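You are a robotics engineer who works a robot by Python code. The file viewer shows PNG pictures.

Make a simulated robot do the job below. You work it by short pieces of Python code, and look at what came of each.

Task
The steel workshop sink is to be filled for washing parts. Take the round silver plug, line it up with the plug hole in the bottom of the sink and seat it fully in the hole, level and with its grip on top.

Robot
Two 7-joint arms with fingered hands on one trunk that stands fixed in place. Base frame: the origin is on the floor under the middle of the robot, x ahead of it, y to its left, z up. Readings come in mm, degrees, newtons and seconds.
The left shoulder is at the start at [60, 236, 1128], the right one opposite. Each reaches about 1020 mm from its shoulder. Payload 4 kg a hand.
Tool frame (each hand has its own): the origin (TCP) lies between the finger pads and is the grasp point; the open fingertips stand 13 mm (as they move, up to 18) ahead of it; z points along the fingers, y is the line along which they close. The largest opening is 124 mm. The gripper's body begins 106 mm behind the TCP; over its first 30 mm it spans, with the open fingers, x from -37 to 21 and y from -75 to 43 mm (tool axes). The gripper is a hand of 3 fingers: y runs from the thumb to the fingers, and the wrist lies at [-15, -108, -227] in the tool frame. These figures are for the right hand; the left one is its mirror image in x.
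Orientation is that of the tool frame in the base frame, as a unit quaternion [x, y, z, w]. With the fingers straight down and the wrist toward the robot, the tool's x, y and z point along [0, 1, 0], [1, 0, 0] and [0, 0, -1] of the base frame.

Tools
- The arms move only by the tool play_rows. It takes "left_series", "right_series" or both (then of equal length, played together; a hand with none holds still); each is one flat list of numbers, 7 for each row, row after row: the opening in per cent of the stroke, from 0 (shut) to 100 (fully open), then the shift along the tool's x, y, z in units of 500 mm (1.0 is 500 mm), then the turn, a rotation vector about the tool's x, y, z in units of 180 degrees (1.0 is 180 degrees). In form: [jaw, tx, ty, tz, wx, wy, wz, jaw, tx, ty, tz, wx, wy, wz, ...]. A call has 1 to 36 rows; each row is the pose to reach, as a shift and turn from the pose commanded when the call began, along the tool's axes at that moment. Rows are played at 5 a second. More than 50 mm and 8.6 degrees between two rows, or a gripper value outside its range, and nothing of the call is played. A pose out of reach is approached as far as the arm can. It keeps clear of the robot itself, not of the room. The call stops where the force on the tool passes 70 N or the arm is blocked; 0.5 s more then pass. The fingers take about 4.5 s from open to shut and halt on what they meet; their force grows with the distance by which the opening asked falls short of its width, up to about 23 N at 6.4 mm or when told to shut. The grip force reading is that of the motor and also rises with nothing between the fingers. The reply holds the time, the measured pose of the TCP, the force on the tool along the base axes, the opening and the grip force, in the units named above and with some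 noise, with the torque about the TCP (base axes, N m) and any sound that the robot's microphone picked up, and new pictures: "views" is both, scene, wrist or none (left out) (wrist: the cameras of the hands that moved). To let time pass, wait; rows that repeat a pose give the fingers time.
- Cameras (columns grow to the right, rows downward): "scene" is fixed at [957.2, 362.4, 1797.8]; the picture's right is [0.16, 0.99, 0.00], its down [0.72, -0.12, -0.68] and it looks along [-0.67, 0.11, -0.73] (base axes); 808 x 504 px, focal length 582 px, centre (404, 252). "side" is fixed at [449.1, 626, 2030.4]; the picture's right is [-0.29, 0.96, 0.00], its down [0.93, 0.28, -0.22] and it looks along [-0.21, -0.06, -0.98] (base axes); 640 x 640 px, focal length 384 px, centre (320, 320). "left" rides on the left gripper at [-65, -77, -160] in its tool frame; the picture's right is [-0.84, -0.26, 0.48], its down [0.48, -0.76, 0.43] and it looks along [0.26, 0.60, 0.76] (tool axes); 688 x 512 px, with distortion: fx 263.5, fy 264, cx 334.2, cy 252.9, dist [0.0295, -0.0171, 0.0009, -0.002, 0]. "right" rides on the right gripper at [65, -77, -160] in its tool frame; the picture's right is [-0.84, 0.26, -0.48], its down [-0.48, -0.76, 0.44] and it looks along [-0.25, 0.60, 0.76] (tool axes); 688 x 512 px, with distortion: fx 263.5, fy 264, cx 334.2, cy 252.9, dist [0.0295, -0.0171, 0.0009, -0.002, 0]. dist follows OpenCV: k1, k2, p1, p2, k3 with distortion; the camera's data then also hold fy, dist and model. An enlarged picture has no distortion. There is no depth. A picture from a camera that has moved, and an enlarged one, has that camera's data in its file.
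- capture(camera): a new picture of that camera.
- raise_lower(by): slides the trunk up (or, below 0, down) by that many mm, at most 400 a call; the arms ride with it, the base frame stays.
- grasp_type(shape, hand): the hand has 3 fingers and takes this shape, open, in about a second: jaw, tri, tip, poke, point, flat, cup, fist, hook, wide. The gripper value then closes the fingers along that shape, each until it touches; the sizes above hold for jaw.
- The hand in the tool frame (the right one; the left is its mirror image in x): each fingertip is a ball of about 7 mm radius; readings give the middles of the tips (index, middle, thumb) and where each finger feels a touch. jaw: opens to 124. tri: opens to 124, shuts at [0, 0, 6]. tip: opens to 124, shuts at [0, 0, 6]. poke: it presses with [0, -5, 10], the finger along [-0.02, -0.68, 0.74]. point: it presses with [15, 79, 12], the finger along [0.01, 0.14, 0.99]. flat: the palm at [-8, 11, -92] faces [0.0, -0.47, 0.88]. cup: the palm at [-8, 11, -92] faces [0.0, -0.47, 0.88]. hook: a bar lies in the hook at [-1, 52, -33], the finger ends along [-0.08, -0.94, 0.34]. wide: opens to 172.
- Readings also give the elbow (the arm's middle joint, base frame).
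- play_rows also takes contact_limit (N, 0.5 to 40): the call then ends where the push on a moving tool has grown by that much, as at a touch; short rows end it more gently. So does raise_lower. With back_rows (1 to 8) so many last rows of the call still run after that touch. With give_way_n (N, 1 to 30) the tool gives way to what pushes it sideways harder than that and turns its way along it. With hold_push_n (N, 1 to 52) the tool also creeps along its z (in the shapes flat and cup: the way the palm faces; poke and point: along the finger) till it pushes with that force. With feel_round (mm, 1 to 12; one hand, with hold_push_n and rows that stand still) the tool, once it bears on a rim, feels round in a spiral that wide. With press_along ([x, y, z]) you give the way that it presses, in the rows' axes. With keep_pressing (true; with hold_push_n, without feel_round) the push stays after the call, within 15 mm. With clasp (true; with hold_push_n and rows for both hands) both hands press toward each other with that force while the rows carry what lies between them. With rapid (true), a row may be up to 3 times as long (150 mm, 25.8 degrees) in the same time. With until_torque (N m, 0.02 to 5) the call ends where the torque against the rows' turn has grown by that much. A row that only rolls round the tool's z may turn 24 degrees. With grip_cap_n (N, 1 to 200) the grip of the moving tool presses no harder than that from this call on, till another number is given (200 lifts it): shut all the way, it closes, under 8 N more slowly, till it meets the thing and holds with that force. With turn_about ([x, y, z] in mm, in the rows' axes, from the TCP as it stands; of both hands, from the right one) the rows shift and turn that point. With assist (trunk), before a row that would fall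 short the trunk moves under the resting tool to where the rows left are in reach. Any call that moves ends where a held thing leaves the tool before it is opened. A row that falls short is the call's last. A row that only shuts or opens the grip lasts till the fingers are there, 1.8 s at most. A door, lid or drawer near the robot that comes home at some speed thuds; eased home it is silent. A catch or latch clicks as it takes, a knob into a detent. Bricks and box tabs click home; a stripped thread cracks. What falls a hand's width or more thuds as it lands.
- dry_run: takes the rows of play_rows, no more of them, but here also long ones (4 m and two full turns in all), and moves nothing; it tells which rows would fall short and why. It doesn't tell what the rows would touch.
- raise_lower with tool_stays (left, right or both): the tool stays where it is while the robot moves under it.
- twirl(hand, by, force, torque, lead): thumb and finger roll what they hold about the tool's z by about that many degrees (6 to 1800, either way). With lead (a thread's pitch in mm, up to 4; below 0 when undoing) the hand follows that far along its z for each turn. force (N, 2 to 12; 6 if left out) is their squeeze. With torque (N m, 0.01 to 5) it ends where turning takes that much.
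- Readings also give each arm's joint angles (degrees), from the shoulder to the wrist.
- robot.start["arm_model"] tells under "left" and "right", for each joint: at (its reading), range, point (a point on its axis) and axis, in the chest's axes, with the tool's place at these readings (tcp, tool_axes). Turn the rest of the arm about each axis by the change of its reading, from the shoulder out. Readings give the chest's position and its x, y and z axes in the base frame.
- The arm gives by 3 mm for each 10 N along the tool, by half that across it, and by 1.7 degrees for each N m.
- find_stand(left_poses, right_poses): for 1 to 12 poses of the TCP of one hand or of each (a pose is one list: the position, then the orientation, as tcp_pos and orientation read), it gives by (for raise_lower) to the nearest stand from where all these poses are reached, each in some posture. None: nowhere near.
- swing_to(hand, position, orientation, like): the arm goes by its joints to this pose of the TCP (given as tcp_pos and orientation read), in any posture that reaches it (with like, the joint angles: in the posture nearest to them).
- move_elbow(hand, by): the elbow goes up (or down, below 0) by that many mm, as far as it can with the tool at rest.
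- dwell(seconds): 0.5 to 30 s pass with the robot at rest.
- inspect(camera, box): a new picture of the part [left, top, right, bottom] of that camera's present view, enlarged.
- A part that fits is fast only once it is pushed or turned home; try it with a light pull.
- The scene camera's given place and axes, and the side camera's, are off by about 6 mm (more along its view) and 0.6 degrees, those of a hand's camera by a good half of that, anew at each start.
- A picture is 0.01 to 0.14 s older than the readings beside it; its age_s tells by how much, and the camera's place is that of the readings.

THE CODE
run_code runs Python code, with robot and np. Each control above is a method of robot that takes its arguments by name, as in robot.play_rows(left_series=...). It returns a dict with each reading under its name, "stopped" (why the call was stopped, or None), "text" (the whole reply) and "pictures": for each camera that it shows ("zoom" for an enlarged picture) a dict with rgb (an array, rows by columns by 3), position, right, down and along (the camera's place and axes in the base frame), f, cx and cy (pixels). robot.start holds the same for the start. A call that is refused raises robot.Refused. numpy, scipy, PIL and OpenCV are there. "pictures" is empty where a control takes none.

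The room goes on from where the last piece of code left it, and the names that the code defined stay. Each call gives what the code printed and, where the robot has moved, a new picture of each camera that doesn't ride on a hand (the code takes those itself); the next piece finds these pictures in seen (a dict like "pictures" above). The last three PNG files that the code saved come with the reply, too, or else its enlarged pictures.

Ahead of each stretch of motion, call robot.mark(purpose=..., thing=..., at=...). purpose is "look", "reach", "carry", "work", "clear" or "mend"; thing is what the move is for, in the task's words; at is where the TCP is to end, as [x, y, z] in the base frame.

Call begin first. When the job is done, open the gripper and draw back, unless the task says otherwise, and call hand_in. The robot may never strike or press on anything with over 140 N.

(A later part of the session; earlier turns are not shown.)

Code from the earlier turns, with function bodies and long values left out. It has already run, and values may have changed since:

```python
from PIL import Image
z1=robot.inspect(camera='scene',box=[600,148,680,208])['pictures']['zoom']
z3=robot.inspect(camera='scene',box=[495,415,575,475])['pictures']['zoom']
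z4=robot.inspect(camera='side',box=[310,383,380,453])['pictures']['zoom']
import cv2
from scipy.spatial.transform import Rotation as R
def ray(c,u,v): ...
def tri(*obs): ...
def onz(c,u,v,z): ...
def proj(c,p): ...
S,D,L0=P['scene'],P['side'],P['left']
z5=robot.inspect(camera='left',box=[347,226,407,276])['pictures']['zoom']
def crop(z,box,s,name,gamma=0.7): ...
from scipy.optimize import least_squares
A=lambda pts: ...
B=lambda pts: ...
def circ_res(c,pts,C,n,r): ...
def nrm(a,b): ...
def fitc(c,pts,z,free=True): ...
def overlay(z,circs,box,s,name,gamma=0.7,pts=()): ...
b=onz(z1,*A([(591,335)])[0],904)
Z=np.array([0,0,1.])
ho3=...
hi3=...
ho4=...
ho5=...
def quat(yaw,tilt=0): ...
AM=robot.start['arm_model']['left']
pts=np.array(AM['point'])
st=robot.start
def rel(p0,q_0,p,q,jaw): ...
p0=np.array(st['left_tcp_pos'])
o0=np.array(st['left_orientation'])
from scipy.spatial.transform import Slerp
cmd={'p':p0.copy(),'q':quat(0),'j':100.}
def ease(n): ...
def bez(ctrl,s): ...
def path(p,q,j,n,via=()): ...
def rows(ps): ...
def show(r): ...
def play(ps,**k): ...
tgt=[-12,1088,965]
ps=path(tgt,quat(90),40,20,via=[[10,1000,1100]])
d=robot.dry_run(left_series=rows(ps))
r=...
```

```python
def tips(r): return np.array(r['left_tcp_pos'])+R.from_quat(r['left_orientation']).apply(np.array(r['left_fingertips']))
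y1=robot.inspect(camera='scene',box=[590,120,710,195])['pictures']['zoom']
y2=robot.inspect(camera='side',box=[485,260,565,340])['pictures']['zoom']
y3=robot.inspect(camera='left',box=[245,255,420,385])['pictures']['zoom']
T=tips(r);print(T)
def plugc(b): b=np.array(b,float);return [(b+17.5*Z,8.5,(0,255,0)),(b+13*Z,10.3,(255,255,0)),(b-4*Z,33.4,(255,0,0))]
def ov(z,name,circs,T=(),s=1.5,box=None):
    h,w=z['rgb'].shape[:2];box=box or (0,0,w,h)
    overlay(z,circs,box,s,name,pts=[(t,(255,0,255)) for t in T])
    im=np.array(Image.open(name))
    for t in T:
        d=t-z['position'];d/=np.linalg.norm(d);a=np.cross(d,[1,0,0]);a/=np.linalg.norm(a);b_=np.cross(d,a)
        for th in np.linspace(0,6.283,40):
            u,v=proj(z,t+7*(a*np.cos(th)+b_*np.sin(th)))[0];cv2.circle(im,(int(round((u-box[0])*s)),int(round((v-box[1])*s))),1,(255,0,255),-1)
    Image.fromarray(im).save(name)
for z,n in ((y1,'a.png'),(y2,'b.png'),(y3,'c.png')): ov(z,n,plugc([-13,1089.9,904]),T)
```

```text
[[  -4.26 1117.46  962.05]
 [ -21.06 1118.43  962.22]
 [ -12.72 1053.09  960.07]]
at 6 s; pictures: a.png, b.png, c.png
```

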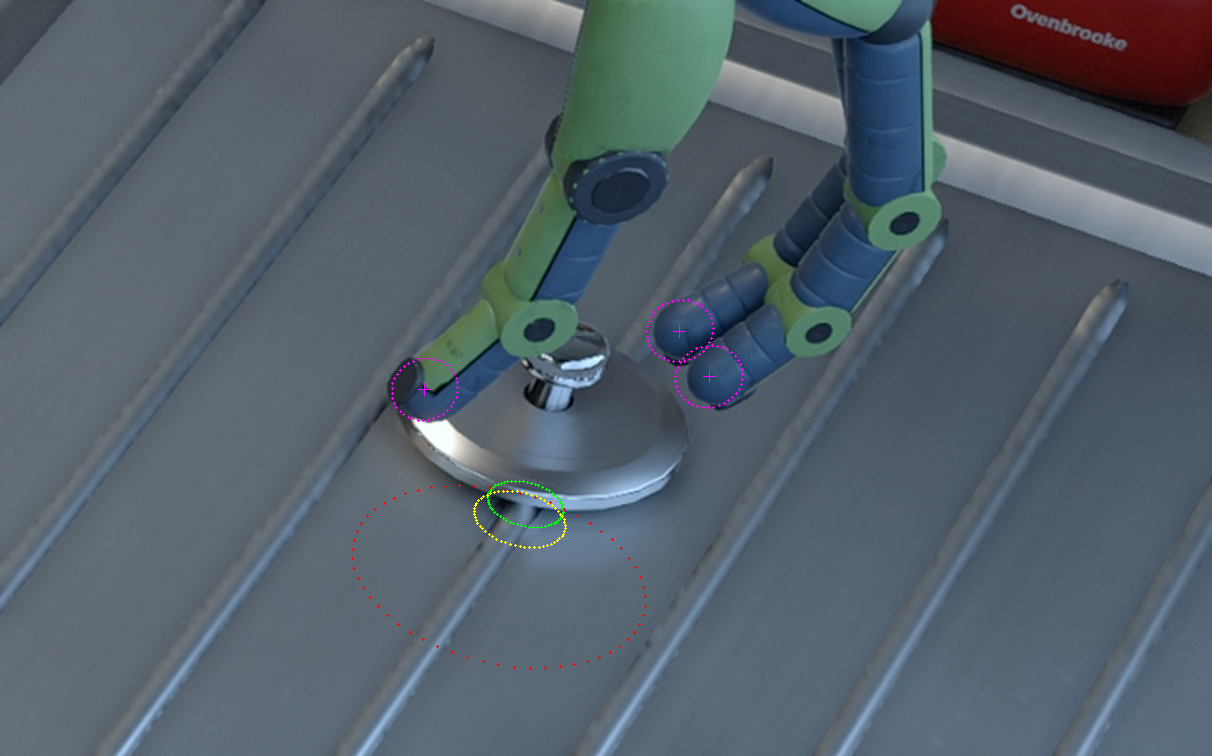

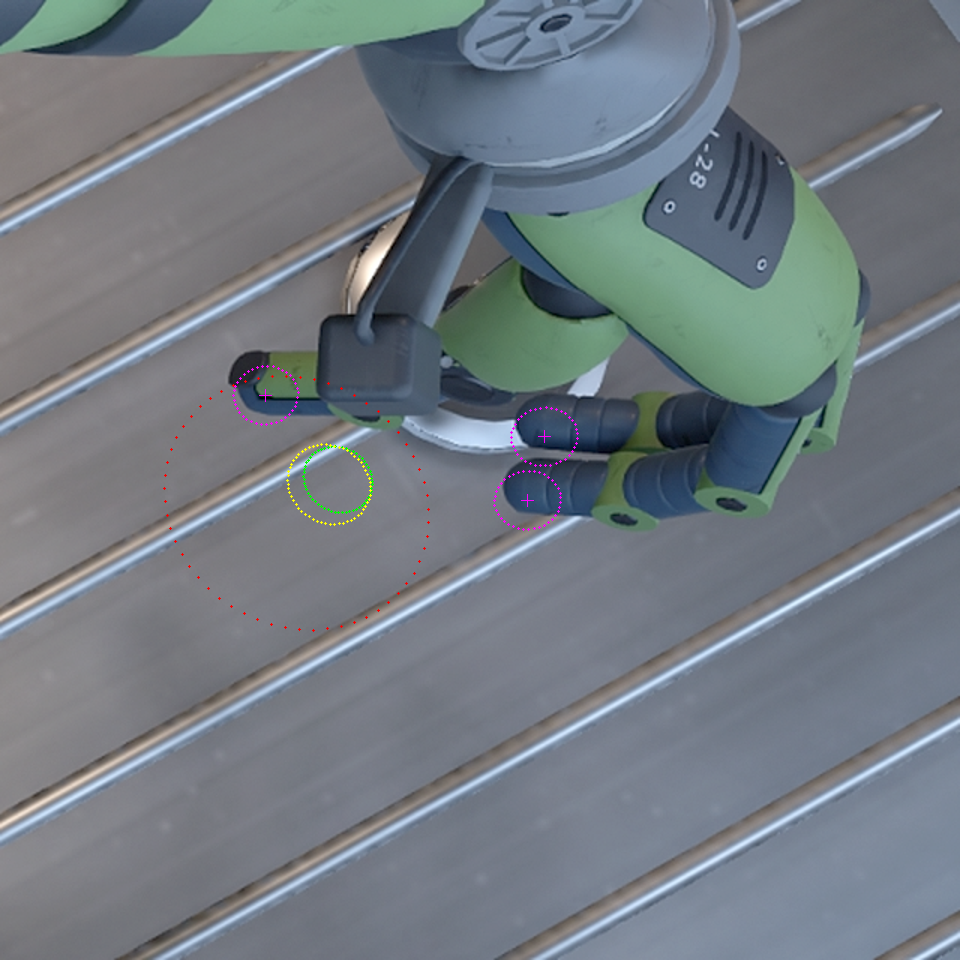

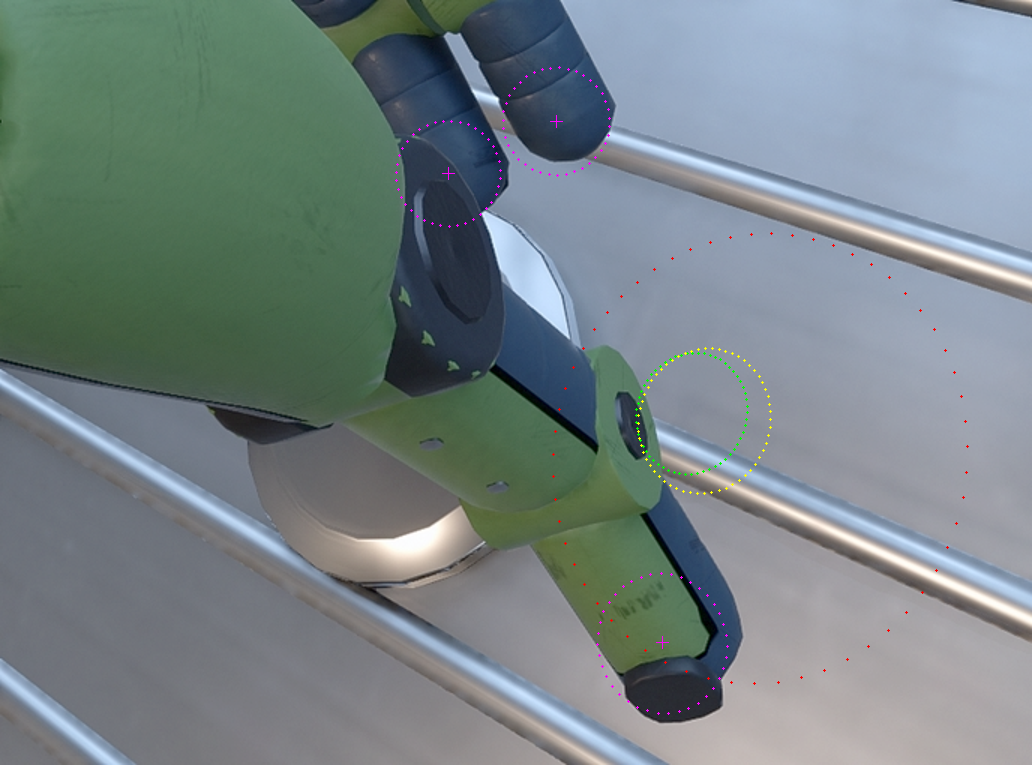

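```python
H=lambda pts:[(x/1.5,y/1.5) for x,y in pts]
rimA=H([(410,430),(440,460),(485,483),(540,496),(590,498),(635,490),(668,473),(685,447),(688,425),(672,390),(640,362)])
rimB=H([(347,300),(356,268),(377,236),(402,216),(405,422),(440,443),(480,450),(515,447),(602,385),(609,360)])
rimC=H([(247,445),(255,495),(280,535),(325,570),(365,582),(405,582),(450,567),(485,543),(495,213),(540,252),(562,292),(573,338)])
for z in (895,900,905):
    print(z,[fitc(c,p,z,False) for c,p in((y1,rimA),(y2,rimB),(y3,rimC))])
print(fitc(y1,rimA,900),fitc(y3,rimC,900))
print('stem base',onz(y1,549/1.5,397/1.5,904))
w1=robot.inspect(camera='scene',box=[604,133,684,193])['pictures']['zoom']
ov(w1,'a.png',plugc(onz(y1,549/1.5,397/1.5,904)))
d=np.abs(seen['side']['rgb'].astype(int)-D['rgb']).sum(2).clip(0,255).astype(np.uint8);Image.fromarray(d).save('b.png')
```

```text
895 [(array([ -76.81, 1130.95,   35.36,    0.  ,    0.  ]), np.float64(0.33)), (array([ -75.09, 1127.95,   33.7 ,    0.  ,    0.  ]), np.float64(0.3)), (array([ -70.59, 1128.79,   34.39,    0.  ,    0.  ]), np.float64(0.24))]
900 [(array([ -71.08, 1126.69,   35.16,    0.  ,    0.  ]), np.float64(0.33)), (array([ -72.78, 1125.74,   33.56,    0.  ,    0.  ]), np.float64(0.3)), (array([ -67.95, 1126.23,   33.65,    0.  ,    0.  ]), np.float64(0.24))]
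905 [(array([ -65.36, 1122.44,   34.96,    0.  ,    0.  ]), np.float64(0.32)), (array([ -70.48, 1123.53,   33.41,    0.  ,    0.  ]), np.float64(0.29)), (array([ -65.32, 1123.67,   32.91,    0.  ,    0.  ]), np.float64(0.23))]
(array([ -69.44, 1127.11,   33.85,   -0.88,   -2.35]), np.float64(0.15)) (array([ -67.8 , 1125.96,   33.39,    1.44,    0.37]), np.float64(0.17))
stem base [ -69.78 1127.8   904.  ]
at 6 s; pictures: a.png, b.png
```

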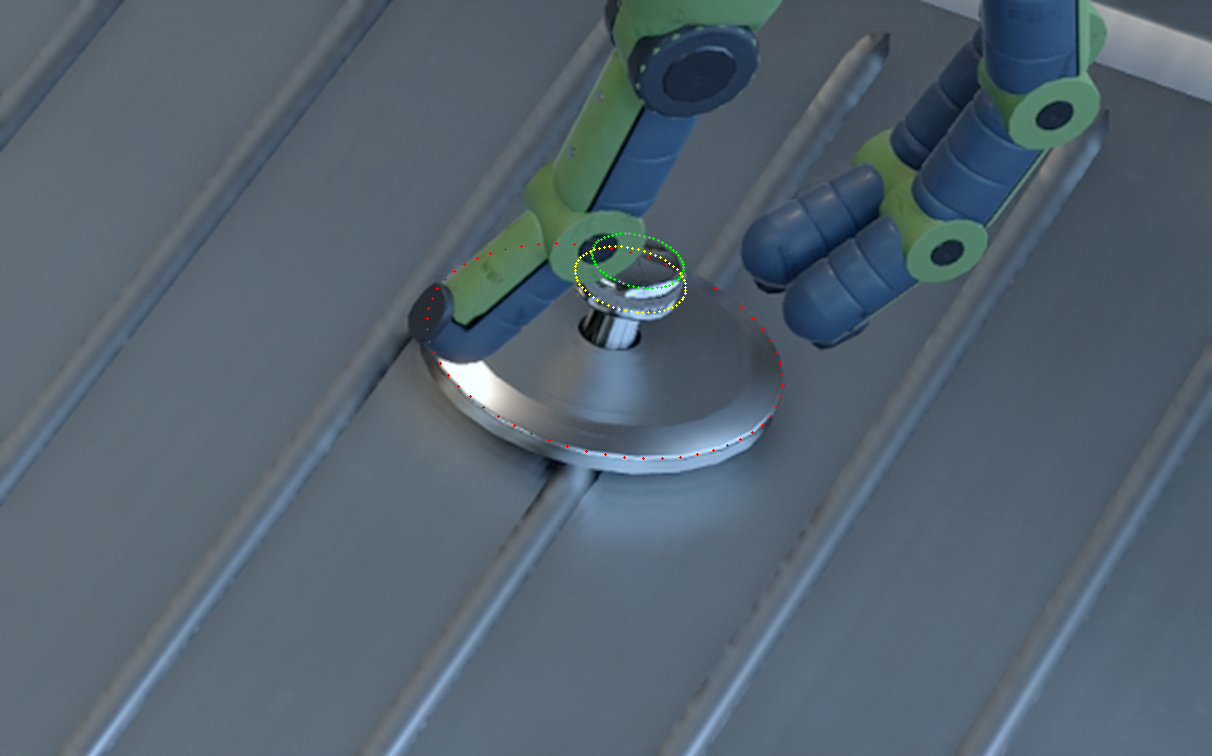

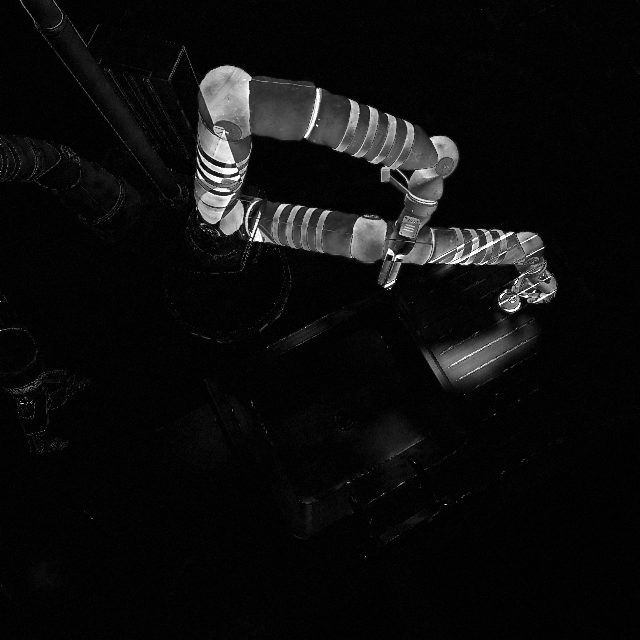

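```python
def totool(r,p): return R.from_quat(r['left_orientation']).inv().apply(np.array(p)-r['left_tcp_pos'])
f=lambda c,u,v:(c,u/1.5,v/1.5)
p,e=tri(f(y1,540,330),f(y3,630,425),f(y2,365,415));print('thumb IP cap',totool(r,p),e)
p,e=tri(f(y1,621,187),f(y3,455,250),f(y2,478,388));print('thumb MP cap',totool(r,p),e)
p,e=tri(f(y1,820,332),f(y2,623,518));print('index DIP cap',totool(r,p),e)
p,e=tri(f(y1,905,222),f(y2,730,503));print('index PIP cap',totool(r,p),e)
p,e=tri(f(y1,714,378),f(y2,530,488),f(y3,560,110));print('index tip',totool(r,p),e)
p,e=tri(f(y1,682,332),f(y2,545,423),f(y3,455,165));print('middle tip',totool(r,p),e)
p,e=tri(f(y1,405,382),f(y2,248,368),f(y3,672,692));print('thumb nail',totool(r,p),e)
for yaw in (90,100):
  for tilt in (10,15,20,25):
    a=robot.find_stand(left_poses=[[-69,1126,920,*quat(yaw,tilt)],[-69,1126,960,*quat(yaw,tilt)]])['text']
    print(yaw,tilt,a,robot.dry_run(left_series=rows(path([-69,1126,920],quat(yaw,tilt),30,8)))['text'].split('\n')[0])
```

```text
thumb IP cap [-10.7  -18.42 -16.76] [0.9, 1.8, 2.5]
thumb MP cap [-14.72 -13.72 -57.37] [0.3, 2.8, 2.6]
index DIP cap [-12.63  49.19  -9.37] [1.8, 1.8]
index PIP cap [-15.28  56.83 -40.78] [1.6, 1.6]
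index tip [-7.18 32.7   5.3 ] [0.8, 2.5, 1.7]
middle tip [ 9.99 33.35  5.6 ] [0.6, 2.6, 2.0]
thumb nail [  2.28 -38.1    5.53] [1.0, 2.6, 1.9]
90 10 by: None every row is in reach
90 15 by: None every row is in reach
90 20 by: 0.0 every row is in reach
90 25 by: 0.0 every row is in reach
100 10 by: None every row is in reach
100 15 by: None every row is in reach
100 20 by: 0.0 every row is in reach
100 25 by: 0.0 every row is in reach
at 6 s; pictures: scene, side
```

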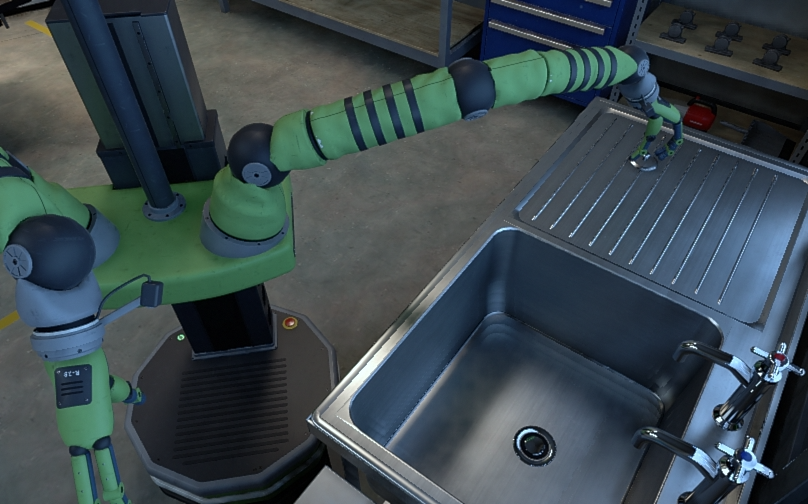

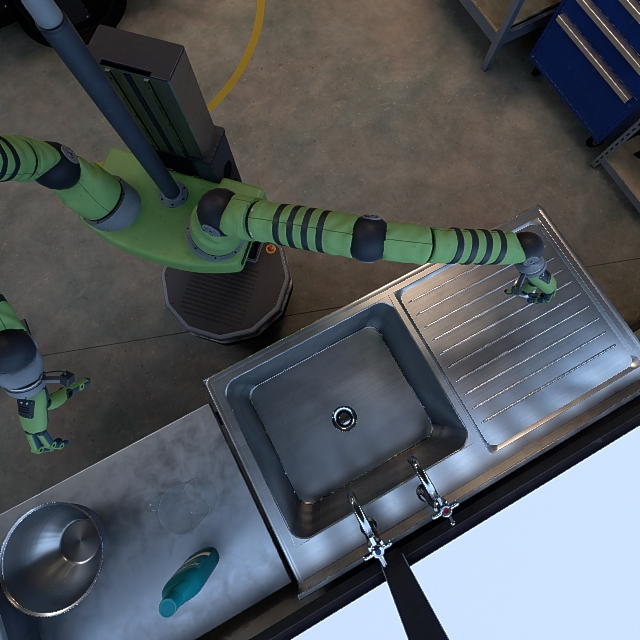

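```python
off=np.array(r['left_tcp_pos'])-cmd['p'];print(off)
want=np.array([-69.0,1123.8,926])
tgt=want-off
TILT=9
ps=path(tgt,quat(100,TILT),31,10,via=[[tgt[0],tgt[1],972],[tgt[0],tgt[1],962]])
d=robot.dry_run(left_series=rows(ps));print(d['text'])
if d['text'].startswith('every row'):
    robot.mark(purpose='reach',thing='round silver plug',at=[float(x) for x in want])
    r=play(ps)
    y1=robot.inspect(camera='scene',box=[600,125,696,185])['pictures']['zoom']
    y2=robot.inspect(camera='side',box=[490,250,560,320])['pictures']['zoom']
    y3=robot.inspect(camera='left',box=[265,255,440,385])['pictures']['zoom']
    T=tips(r);print(T)
    for z,n in ((y1,'a.png'),(y2,'b.png'),(y3,'c.png')): ov(z,n,plugc([-69.4,1125.8,904.5]),T)
```

```text
[-0.4 -2.1  1.9]
every row is in reach
left fingertips at the last pose, as now bent (base frame): [[-67.0, 1158.0, 925.0], [-84.0, 1155.0, 925.0], [-64.0, 1093.0, 912.0]]
time: 8.0
left_tcp_pos: [-71.1, 1123.7, 925.2]
left_orientation: [-0.085, 0.993, 0.076, -0.008]
left_wrist_force: [0.2, 0.4, 0.1]
left_wrist_torque: [0.0, -0.02, 0.04]
left_opening: 39.0
left_grasp_force: 0.0
left_shape: jaw
left_fingertips: [[-7.9, 26.6, 5.0], [9.2, 26.6, 4.1], [0.1, -28.0, 7.3]]
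left_joint angles: [87.2, 55.8, -42.1, 37.0, 57.4, 31.6, -22.3]
left_elbow: [52.4, 630.2, 1195.1]
left joints allow a turn about the tool's z of: [20.0, -30.0]
trunk travel left (down, up): [-491.0, 99.0]
chest position: [0.6, 1.2, 1128.0]
[[ -67.92 1151.7   924.29]
 [ -84.75 1148.66  925.23]
 [ -66.71 1097.5   913.72]]
at 8 s; pictures: scene, side, a.png, b.png, c.png
```

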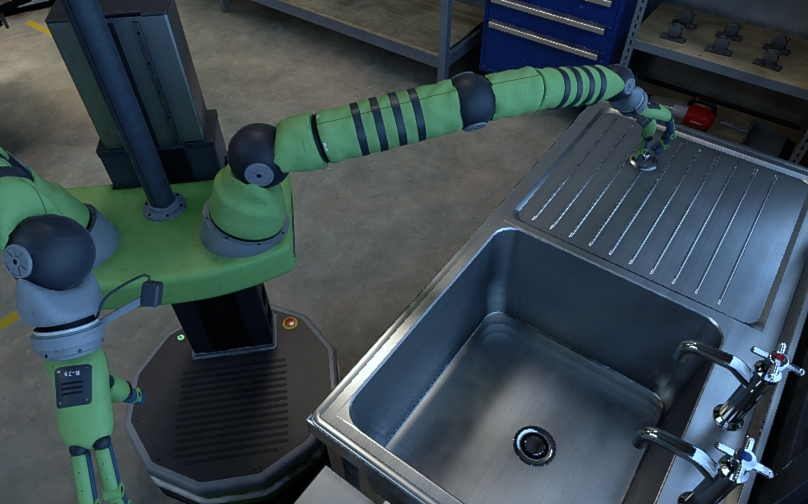

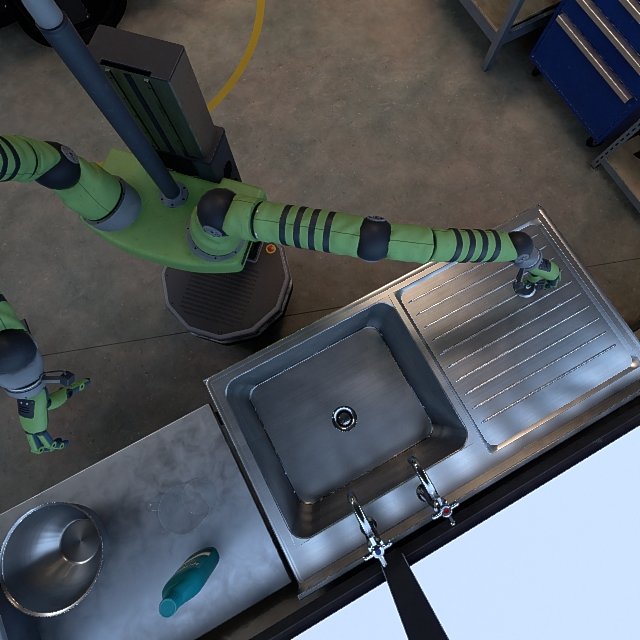

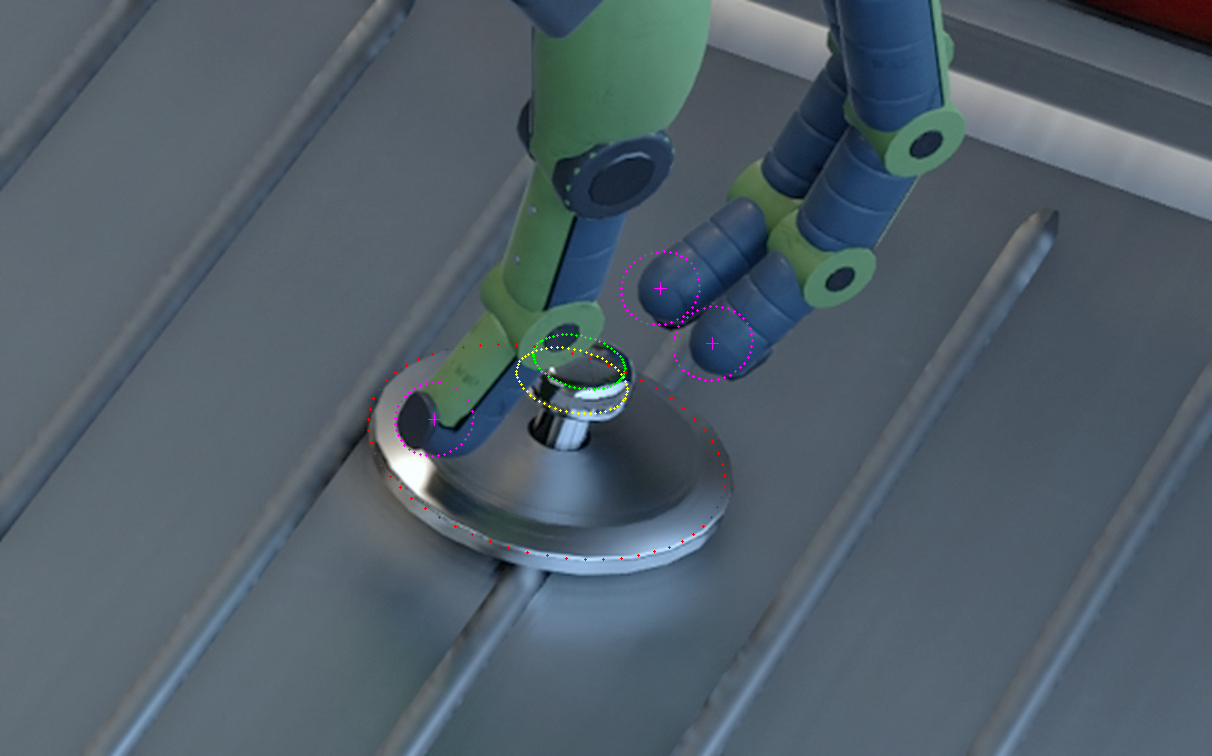

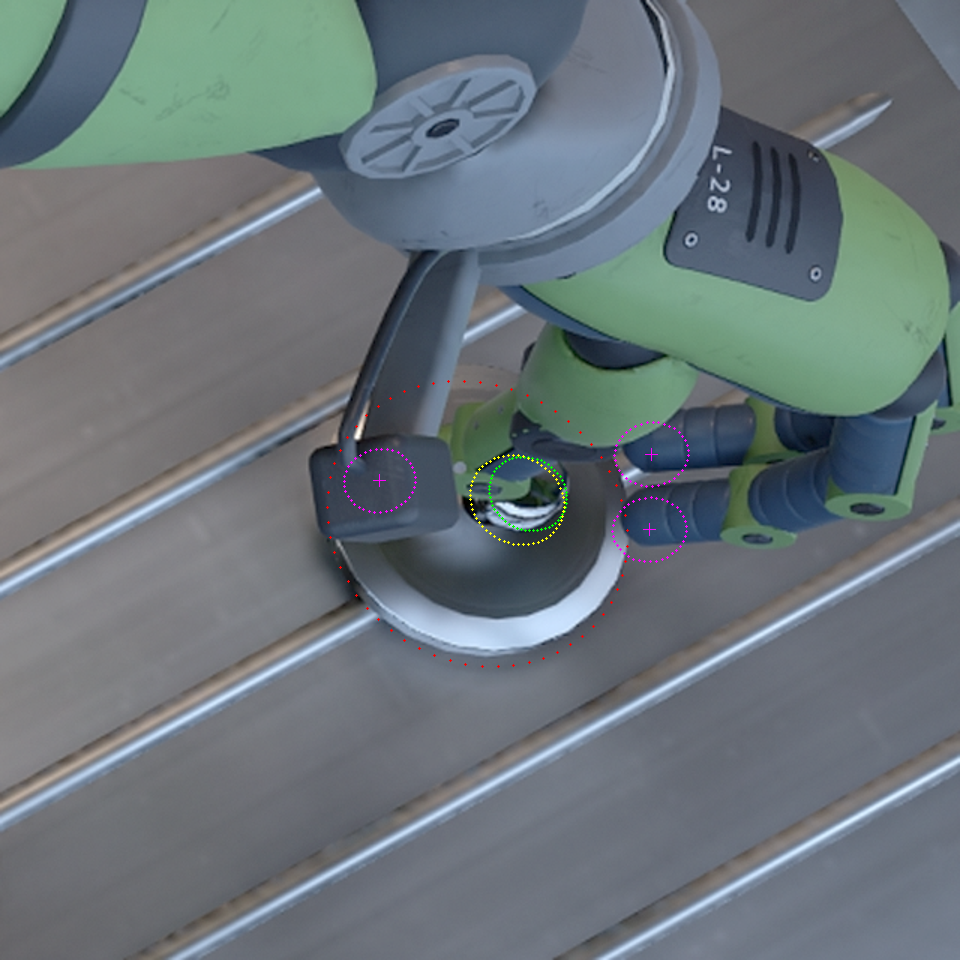

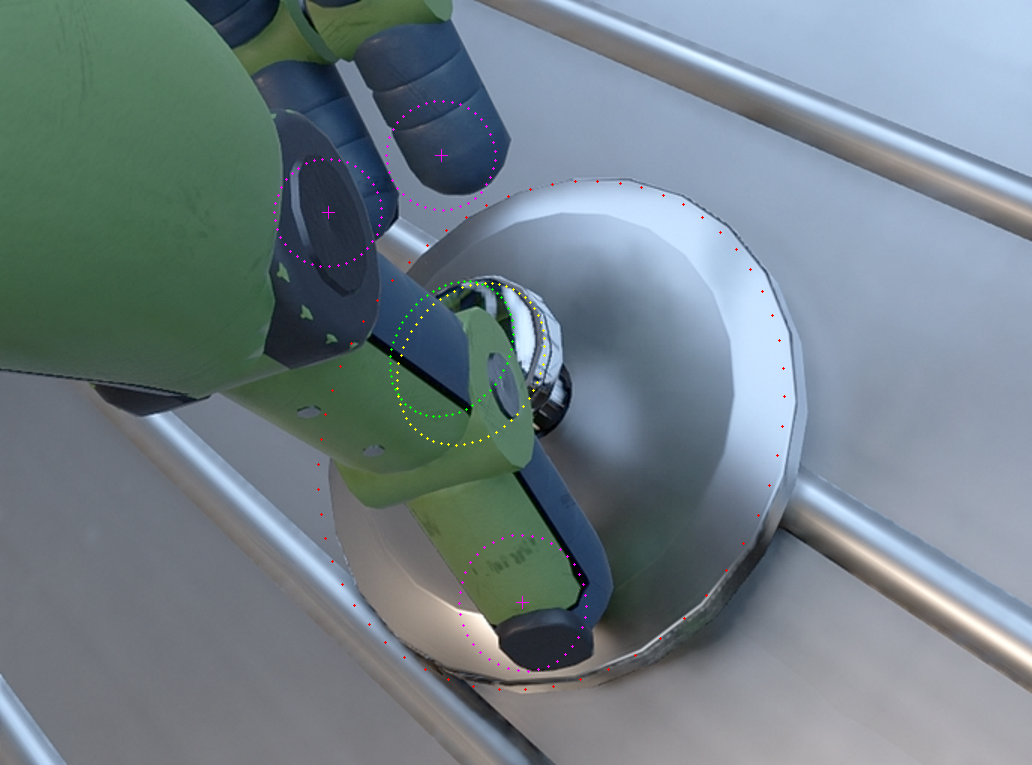

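```python
def look(r,b,boxS,boxD,boxL=[265,255,440,385]):
    global y1,y2,y3
    y1=robot.inspect(camera='scene',box=boxS)['pictures']['zoom']
    y2=robot.inspect(camera='side',box=boxD)['pictures']['zoom']
    y3=robot.inspect(camera='left',box=boxL)['pictures']['zoom']
    T=tips(r);print(T)
    for z,n in ((y1,'a.png'),(y2,'b.png'),(y3,'c.png')): ov(z,n,plugc(b) if b is not None else [],())
dlt=np.array([1.7,0,-4.3])
ps=[(cmd['p']+dlt*s,cmd['q'],j) for s,j in zip((.3,.65,.9,1,1,1,1,1),(27,23,19,15,10,5,0,0))]
robot.mark(purpose='reach',thing='round silver plug',at=[-69.4,1123.7,920.9])
r=play(ps)
look(r,[-69.4,1125.8,904.5],[600,125,696,185],[490,250,560,320])
```

```text
time: 10.1
left_tcp_pos: [-67.1, 1124.7, 920.2]
left_orientation: [-0.086, 0.993, 0.078, -0.008]
left_wrist_force: [0.9, -0.1, 1.3]
left_mean force: [-0.13, -0.82, 1.43]
left_wrist_torque: [0.08, -0.01, -0.01]
left_opening: 19.0
left_grasp_force: 15.6
left_shape: jaw
left_fingertips: [[-8.3, 15.3, 4.2], [8.9, 16.9, 5.1], [0.7, -12.8, 7.8]]
left_touch: [[-5.2, 12.3, 3.8], [6.9, 13.7, 3.8], [-1.4, -4.4, -1.4]]
left_joint angles: [86.9, 55.9, -41.9, 37.4, 57.4, 30.9, -22.5]
left_elbow: [53.2, 629.9, 1193.4]
left joints allow a turn about the tool's z of: [20.0, -30.0]
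trunk travel left (down, up): [-491.0, 99.0]
chest position: [0.7, 1.0, 1128.1]
[[ -61.64 1141.66  918.42]
 [ -78.88 1140.4   917.83]
 [ -65.85 1113.32  910.5 ]]
at 10 s; pictures: scene, side, a.png, b.png, c.png
```

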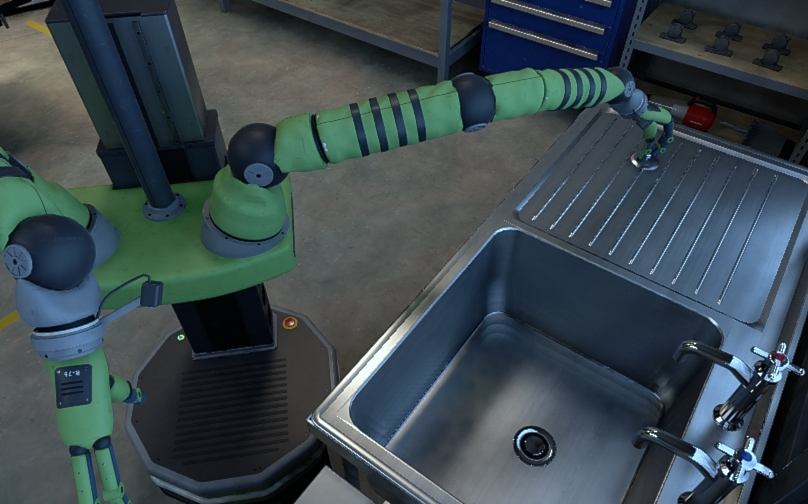

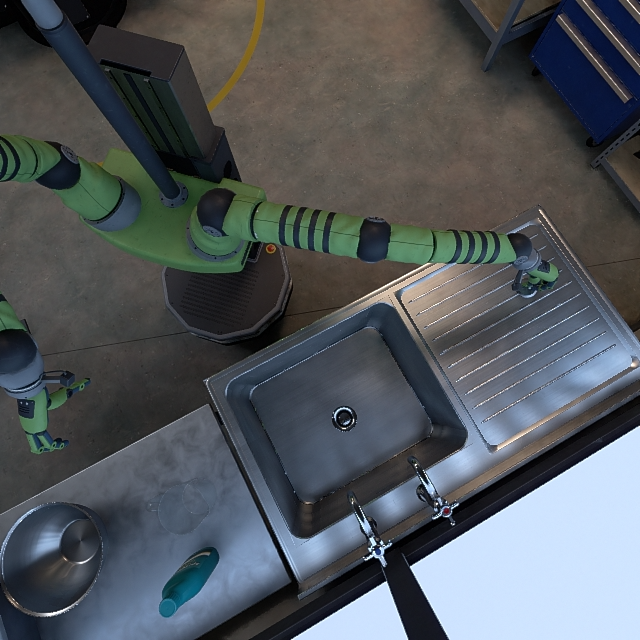

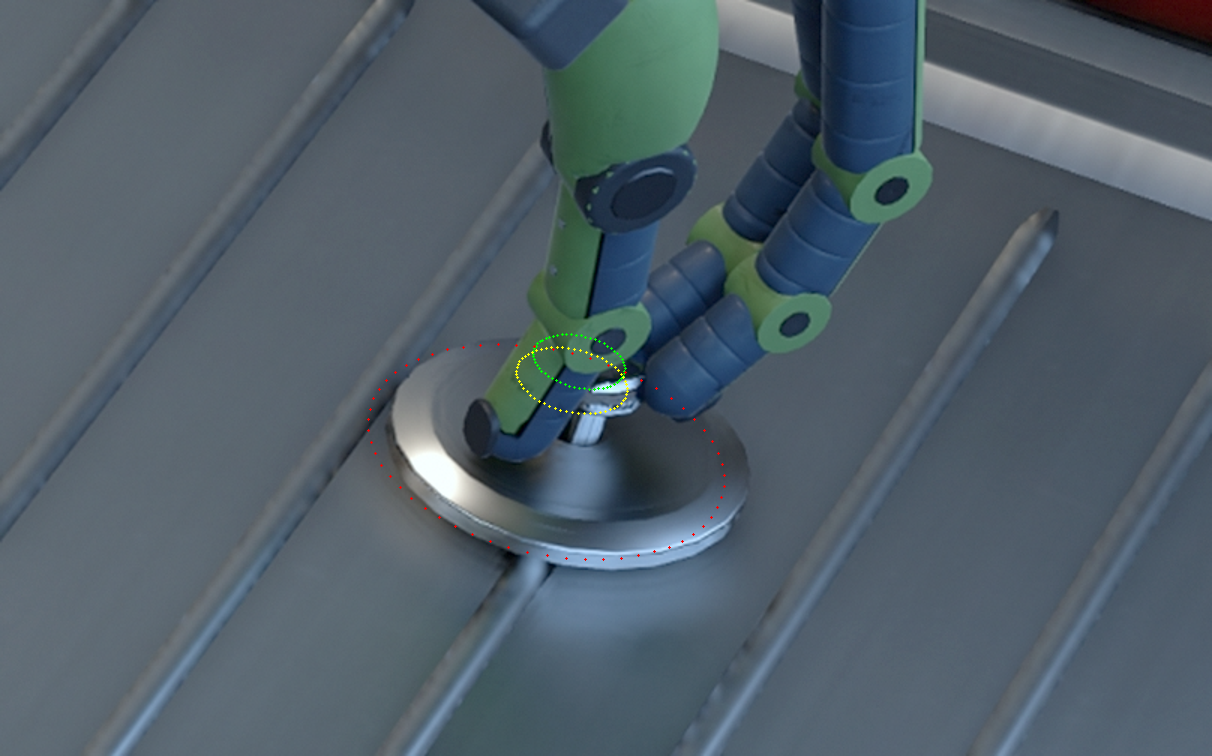

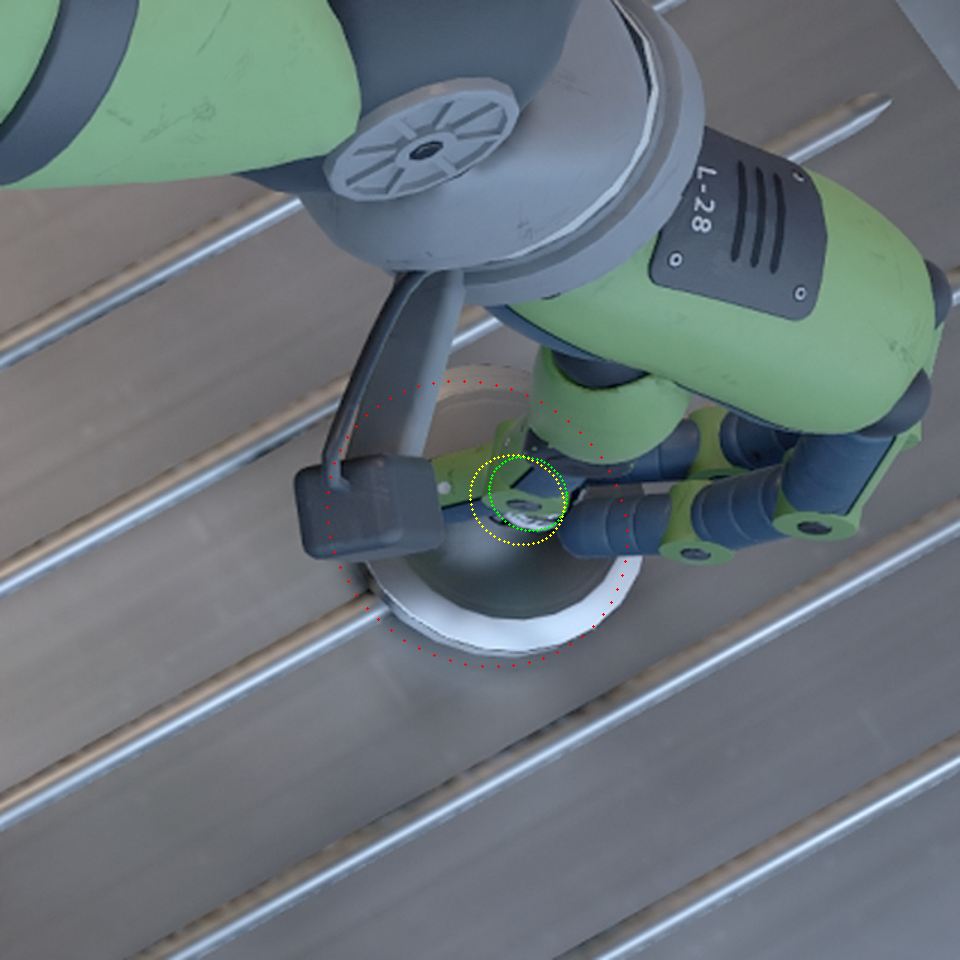

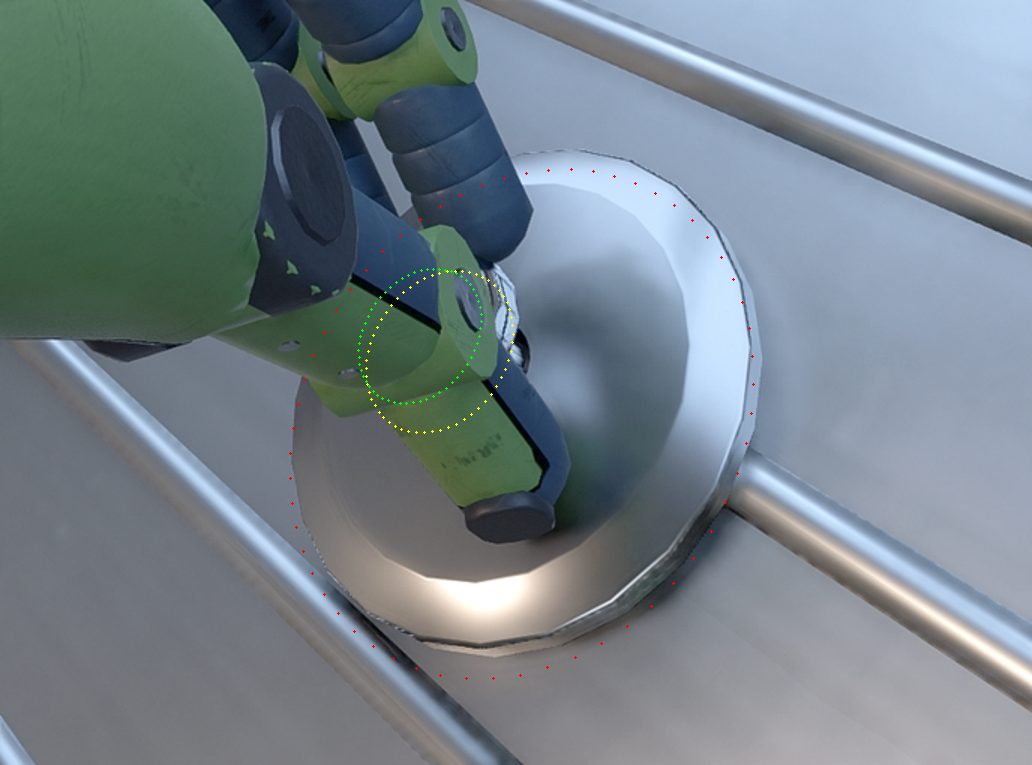

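```python
y3_grip=y3;r_grip=r
robot.mark(purpose='carry',thing='round silver plug',at=[-55,1105,960])
ps=path([-55,1106,960],cmd['q'],0,6,via=[cmd['p']+[0,0,28]])
r=play(ps)
look(r,None,[600,120,696,180],[490,250,560,320])
```

```text
time: 11.8
left_tcp_pos: [-55.5, 1104.4, 959.9]
left_orientation: [-0.086, 0.993, 0.077, -0.008]
left_wrist_force: [0.4, 0.8, -0.3]
left_wrist_torque: [-0.01, -0.03, -0.02]
left_opening: 18.9
left_grasp_force: 16.1
left_shape: jaw
left_fingertips: [[-8.3, 15.3, 4.2], [8.9, 16.9, 5.1], [-0.9, -12.7, 9.0]]
left_touch: [[-5.2, 11.3, 4.1], [5.8, 13.7, 4.2], [-2.4, -3.8, -0.6]]
left_joint angles: [82.6, 47.8, -41.0, 48.5, 56.6, 29.1, -26.9]
left_elbow: [72.6, 615.4, 1248.4]
left joints allow a turn about the tool's z of: [40.0, -50.0]
trunk travel left (down, up): [-491.0, 99.0]
chest position: [0.7, 1.2, 1128.0]
[[ -50.04 1121.36  958.09]
 [ -67.28 1120.09  957.49]
 [ -52.72 1093.56  949.04]]
at 12 s; pictures: scene, side, a.png, b.png, c.png
```

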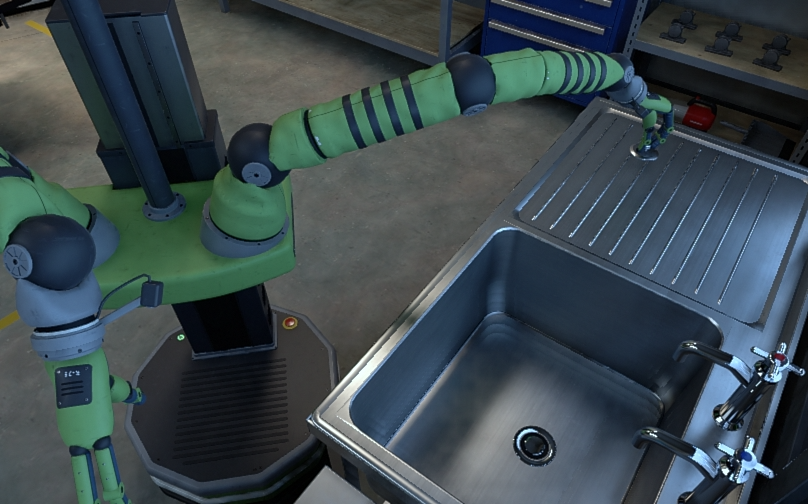

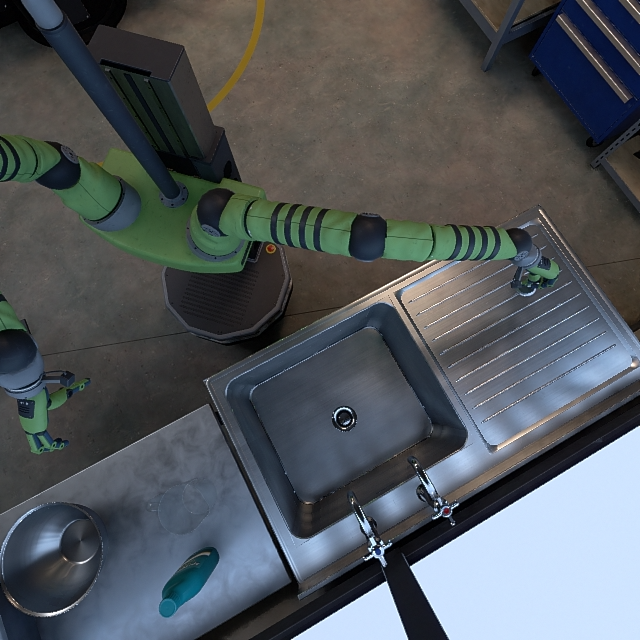

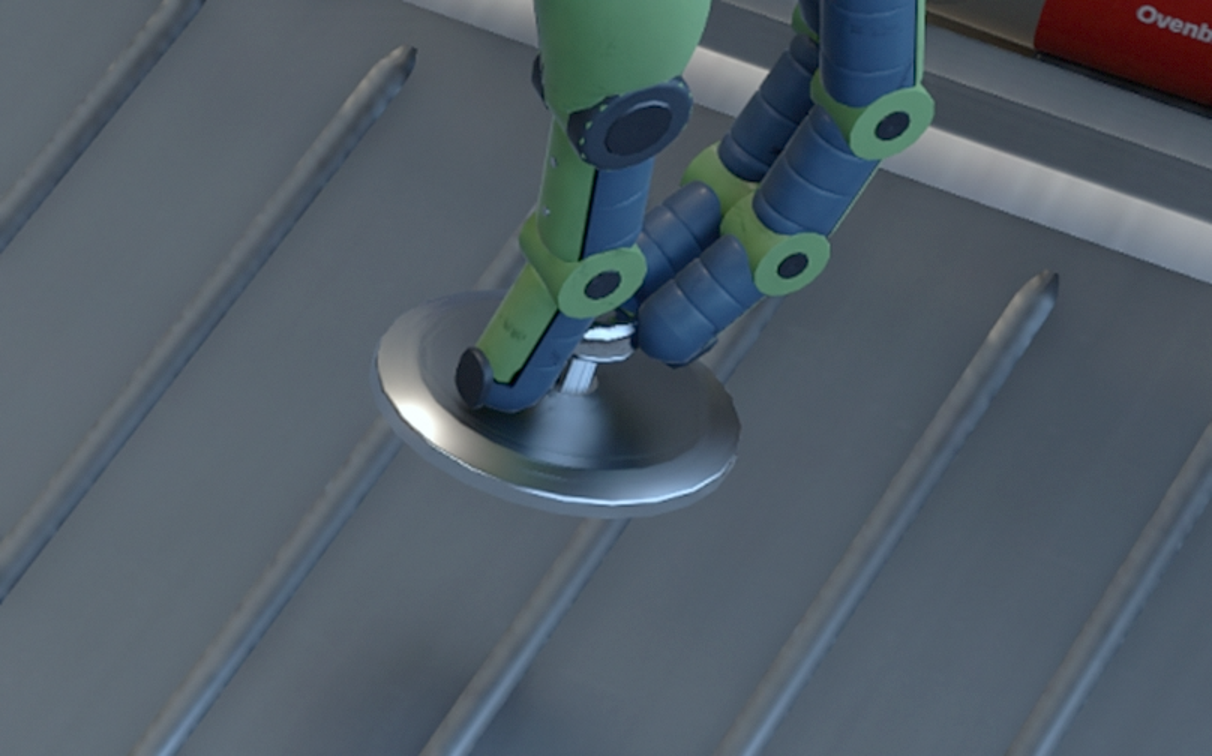

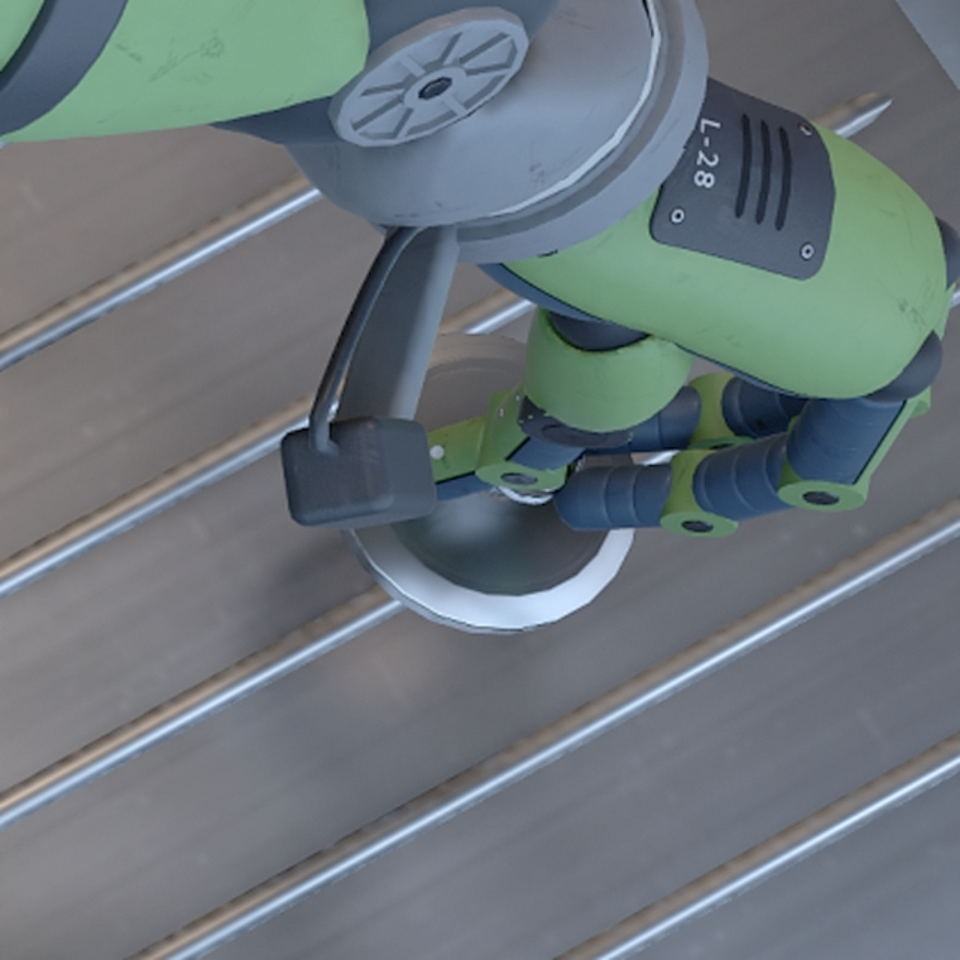

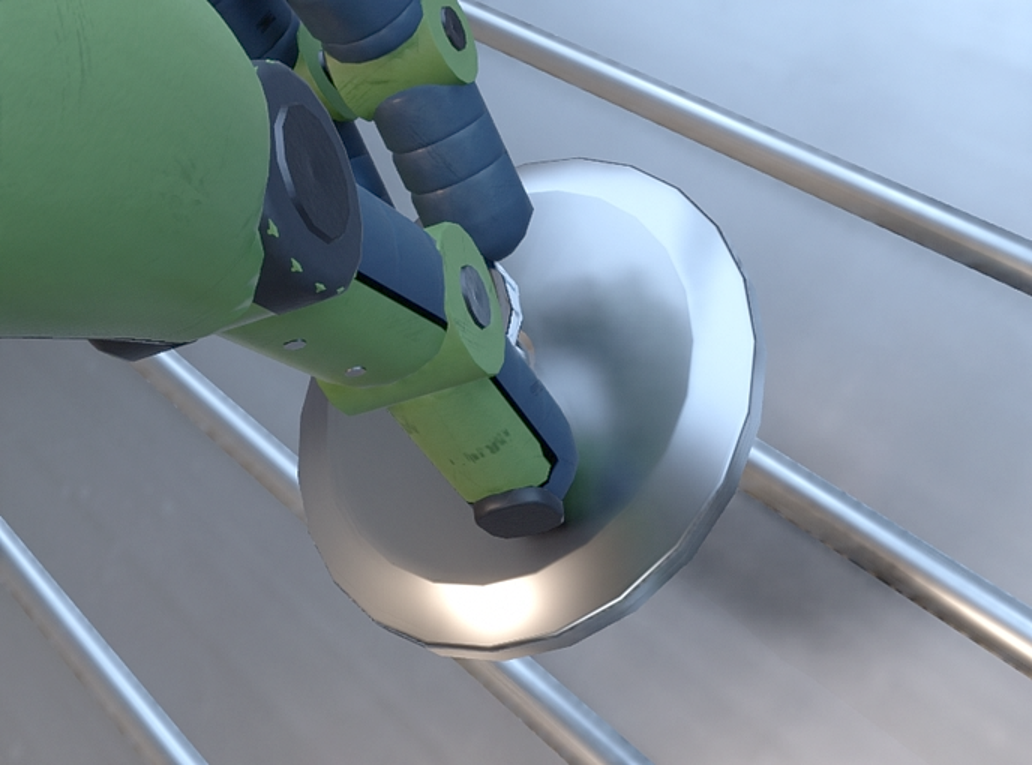

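```python
def fitpose(c,pts,C0,rad=33.5):
    f=lambda x:circ_res(c,pts,x[:3],nrm(x[3],x[4]),rad)
    s=least_squares(f,[*C0,0,0]);return s.x[:3],nrm(*s.x[3:]),np.std(s.fun).round(2)
rimL=H([(520,167),(580,158),(630,165),(678,189),(716,227),(742,275),(753,335),(751,410),(724,482),(680,548),(620,600),(550,636),(480,650),(420,642),(368,618),(330,578),(305,520),(298,460),(304,400)])
rimS=H([(376,362),(385,333),(410,309),(460,292),(715,378),(735,408),(740,435),(733,460),(705,485),(665,499),(615,503),(555,497),(495,478),(440,451),(400,418),(382,390)])
rimD=H([(352,533),(380,578),(425,612),(480,629),(530,627),(570,613),(605,585),(632,535),(445,336),(490,334),(520,340)])
Rt=R.from_quat(r['left_orientation'])
for c,p in((y3,rimL),(y1,rimS),(y2,rimD)):
    C,n,e=fitpose(c,p,[-56,1108,940]);print(C,n*57.3,e,'tool',totool(r,C),Rt.inv().apply(n)*57.3)
# basin outline
nn=np.array([1,1,0])/2**.5;tt=np.array([-1,1,0])/2**.5
for nm,(u,v) in dict(front=(300,343),right=(432,372),back=(385,492),left=(255,455)).items():
    p=onz(D,u,v,897);print(nm,p,p@nn,p@tt)
h=np.array([473,721.5,618]);print(h@nn,h@tt)
```

```text
[ -55.46 1110.32  940.21] [-0.43  2.86 57.23] 0.15 tool [-1.11  2.72 20.35] [  0.08  11.69 -56.1 ]
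[ -52.57 1106.29  944.11] [-0.76  2.64 57.23] 0.15 tool [-3.26 -1.09 15.81] [  0.44  11.54 -56.12]
[ -69.39 1116.81  922.19] [ 3.77  2.73 57.11] 0.11 tool [11.45  8.62 39.55] [ -4.03  10.84 -56.12]
front [293.95 516.36 897.  ] 572.9739431076789 157.26425083386513
right [263.09 913.25 897.  ] 831.7986985827507 459.73810271278836
back [620.96 865.39 897.  ] 1051.0090341813357 172.84123800529142
left [633.65 491.54 897.  ] 795.6293214686747 -100.49149333770933
844.639050127331 175.71603512485703
at 12 s; pictures: none, as the robot has not moved
```

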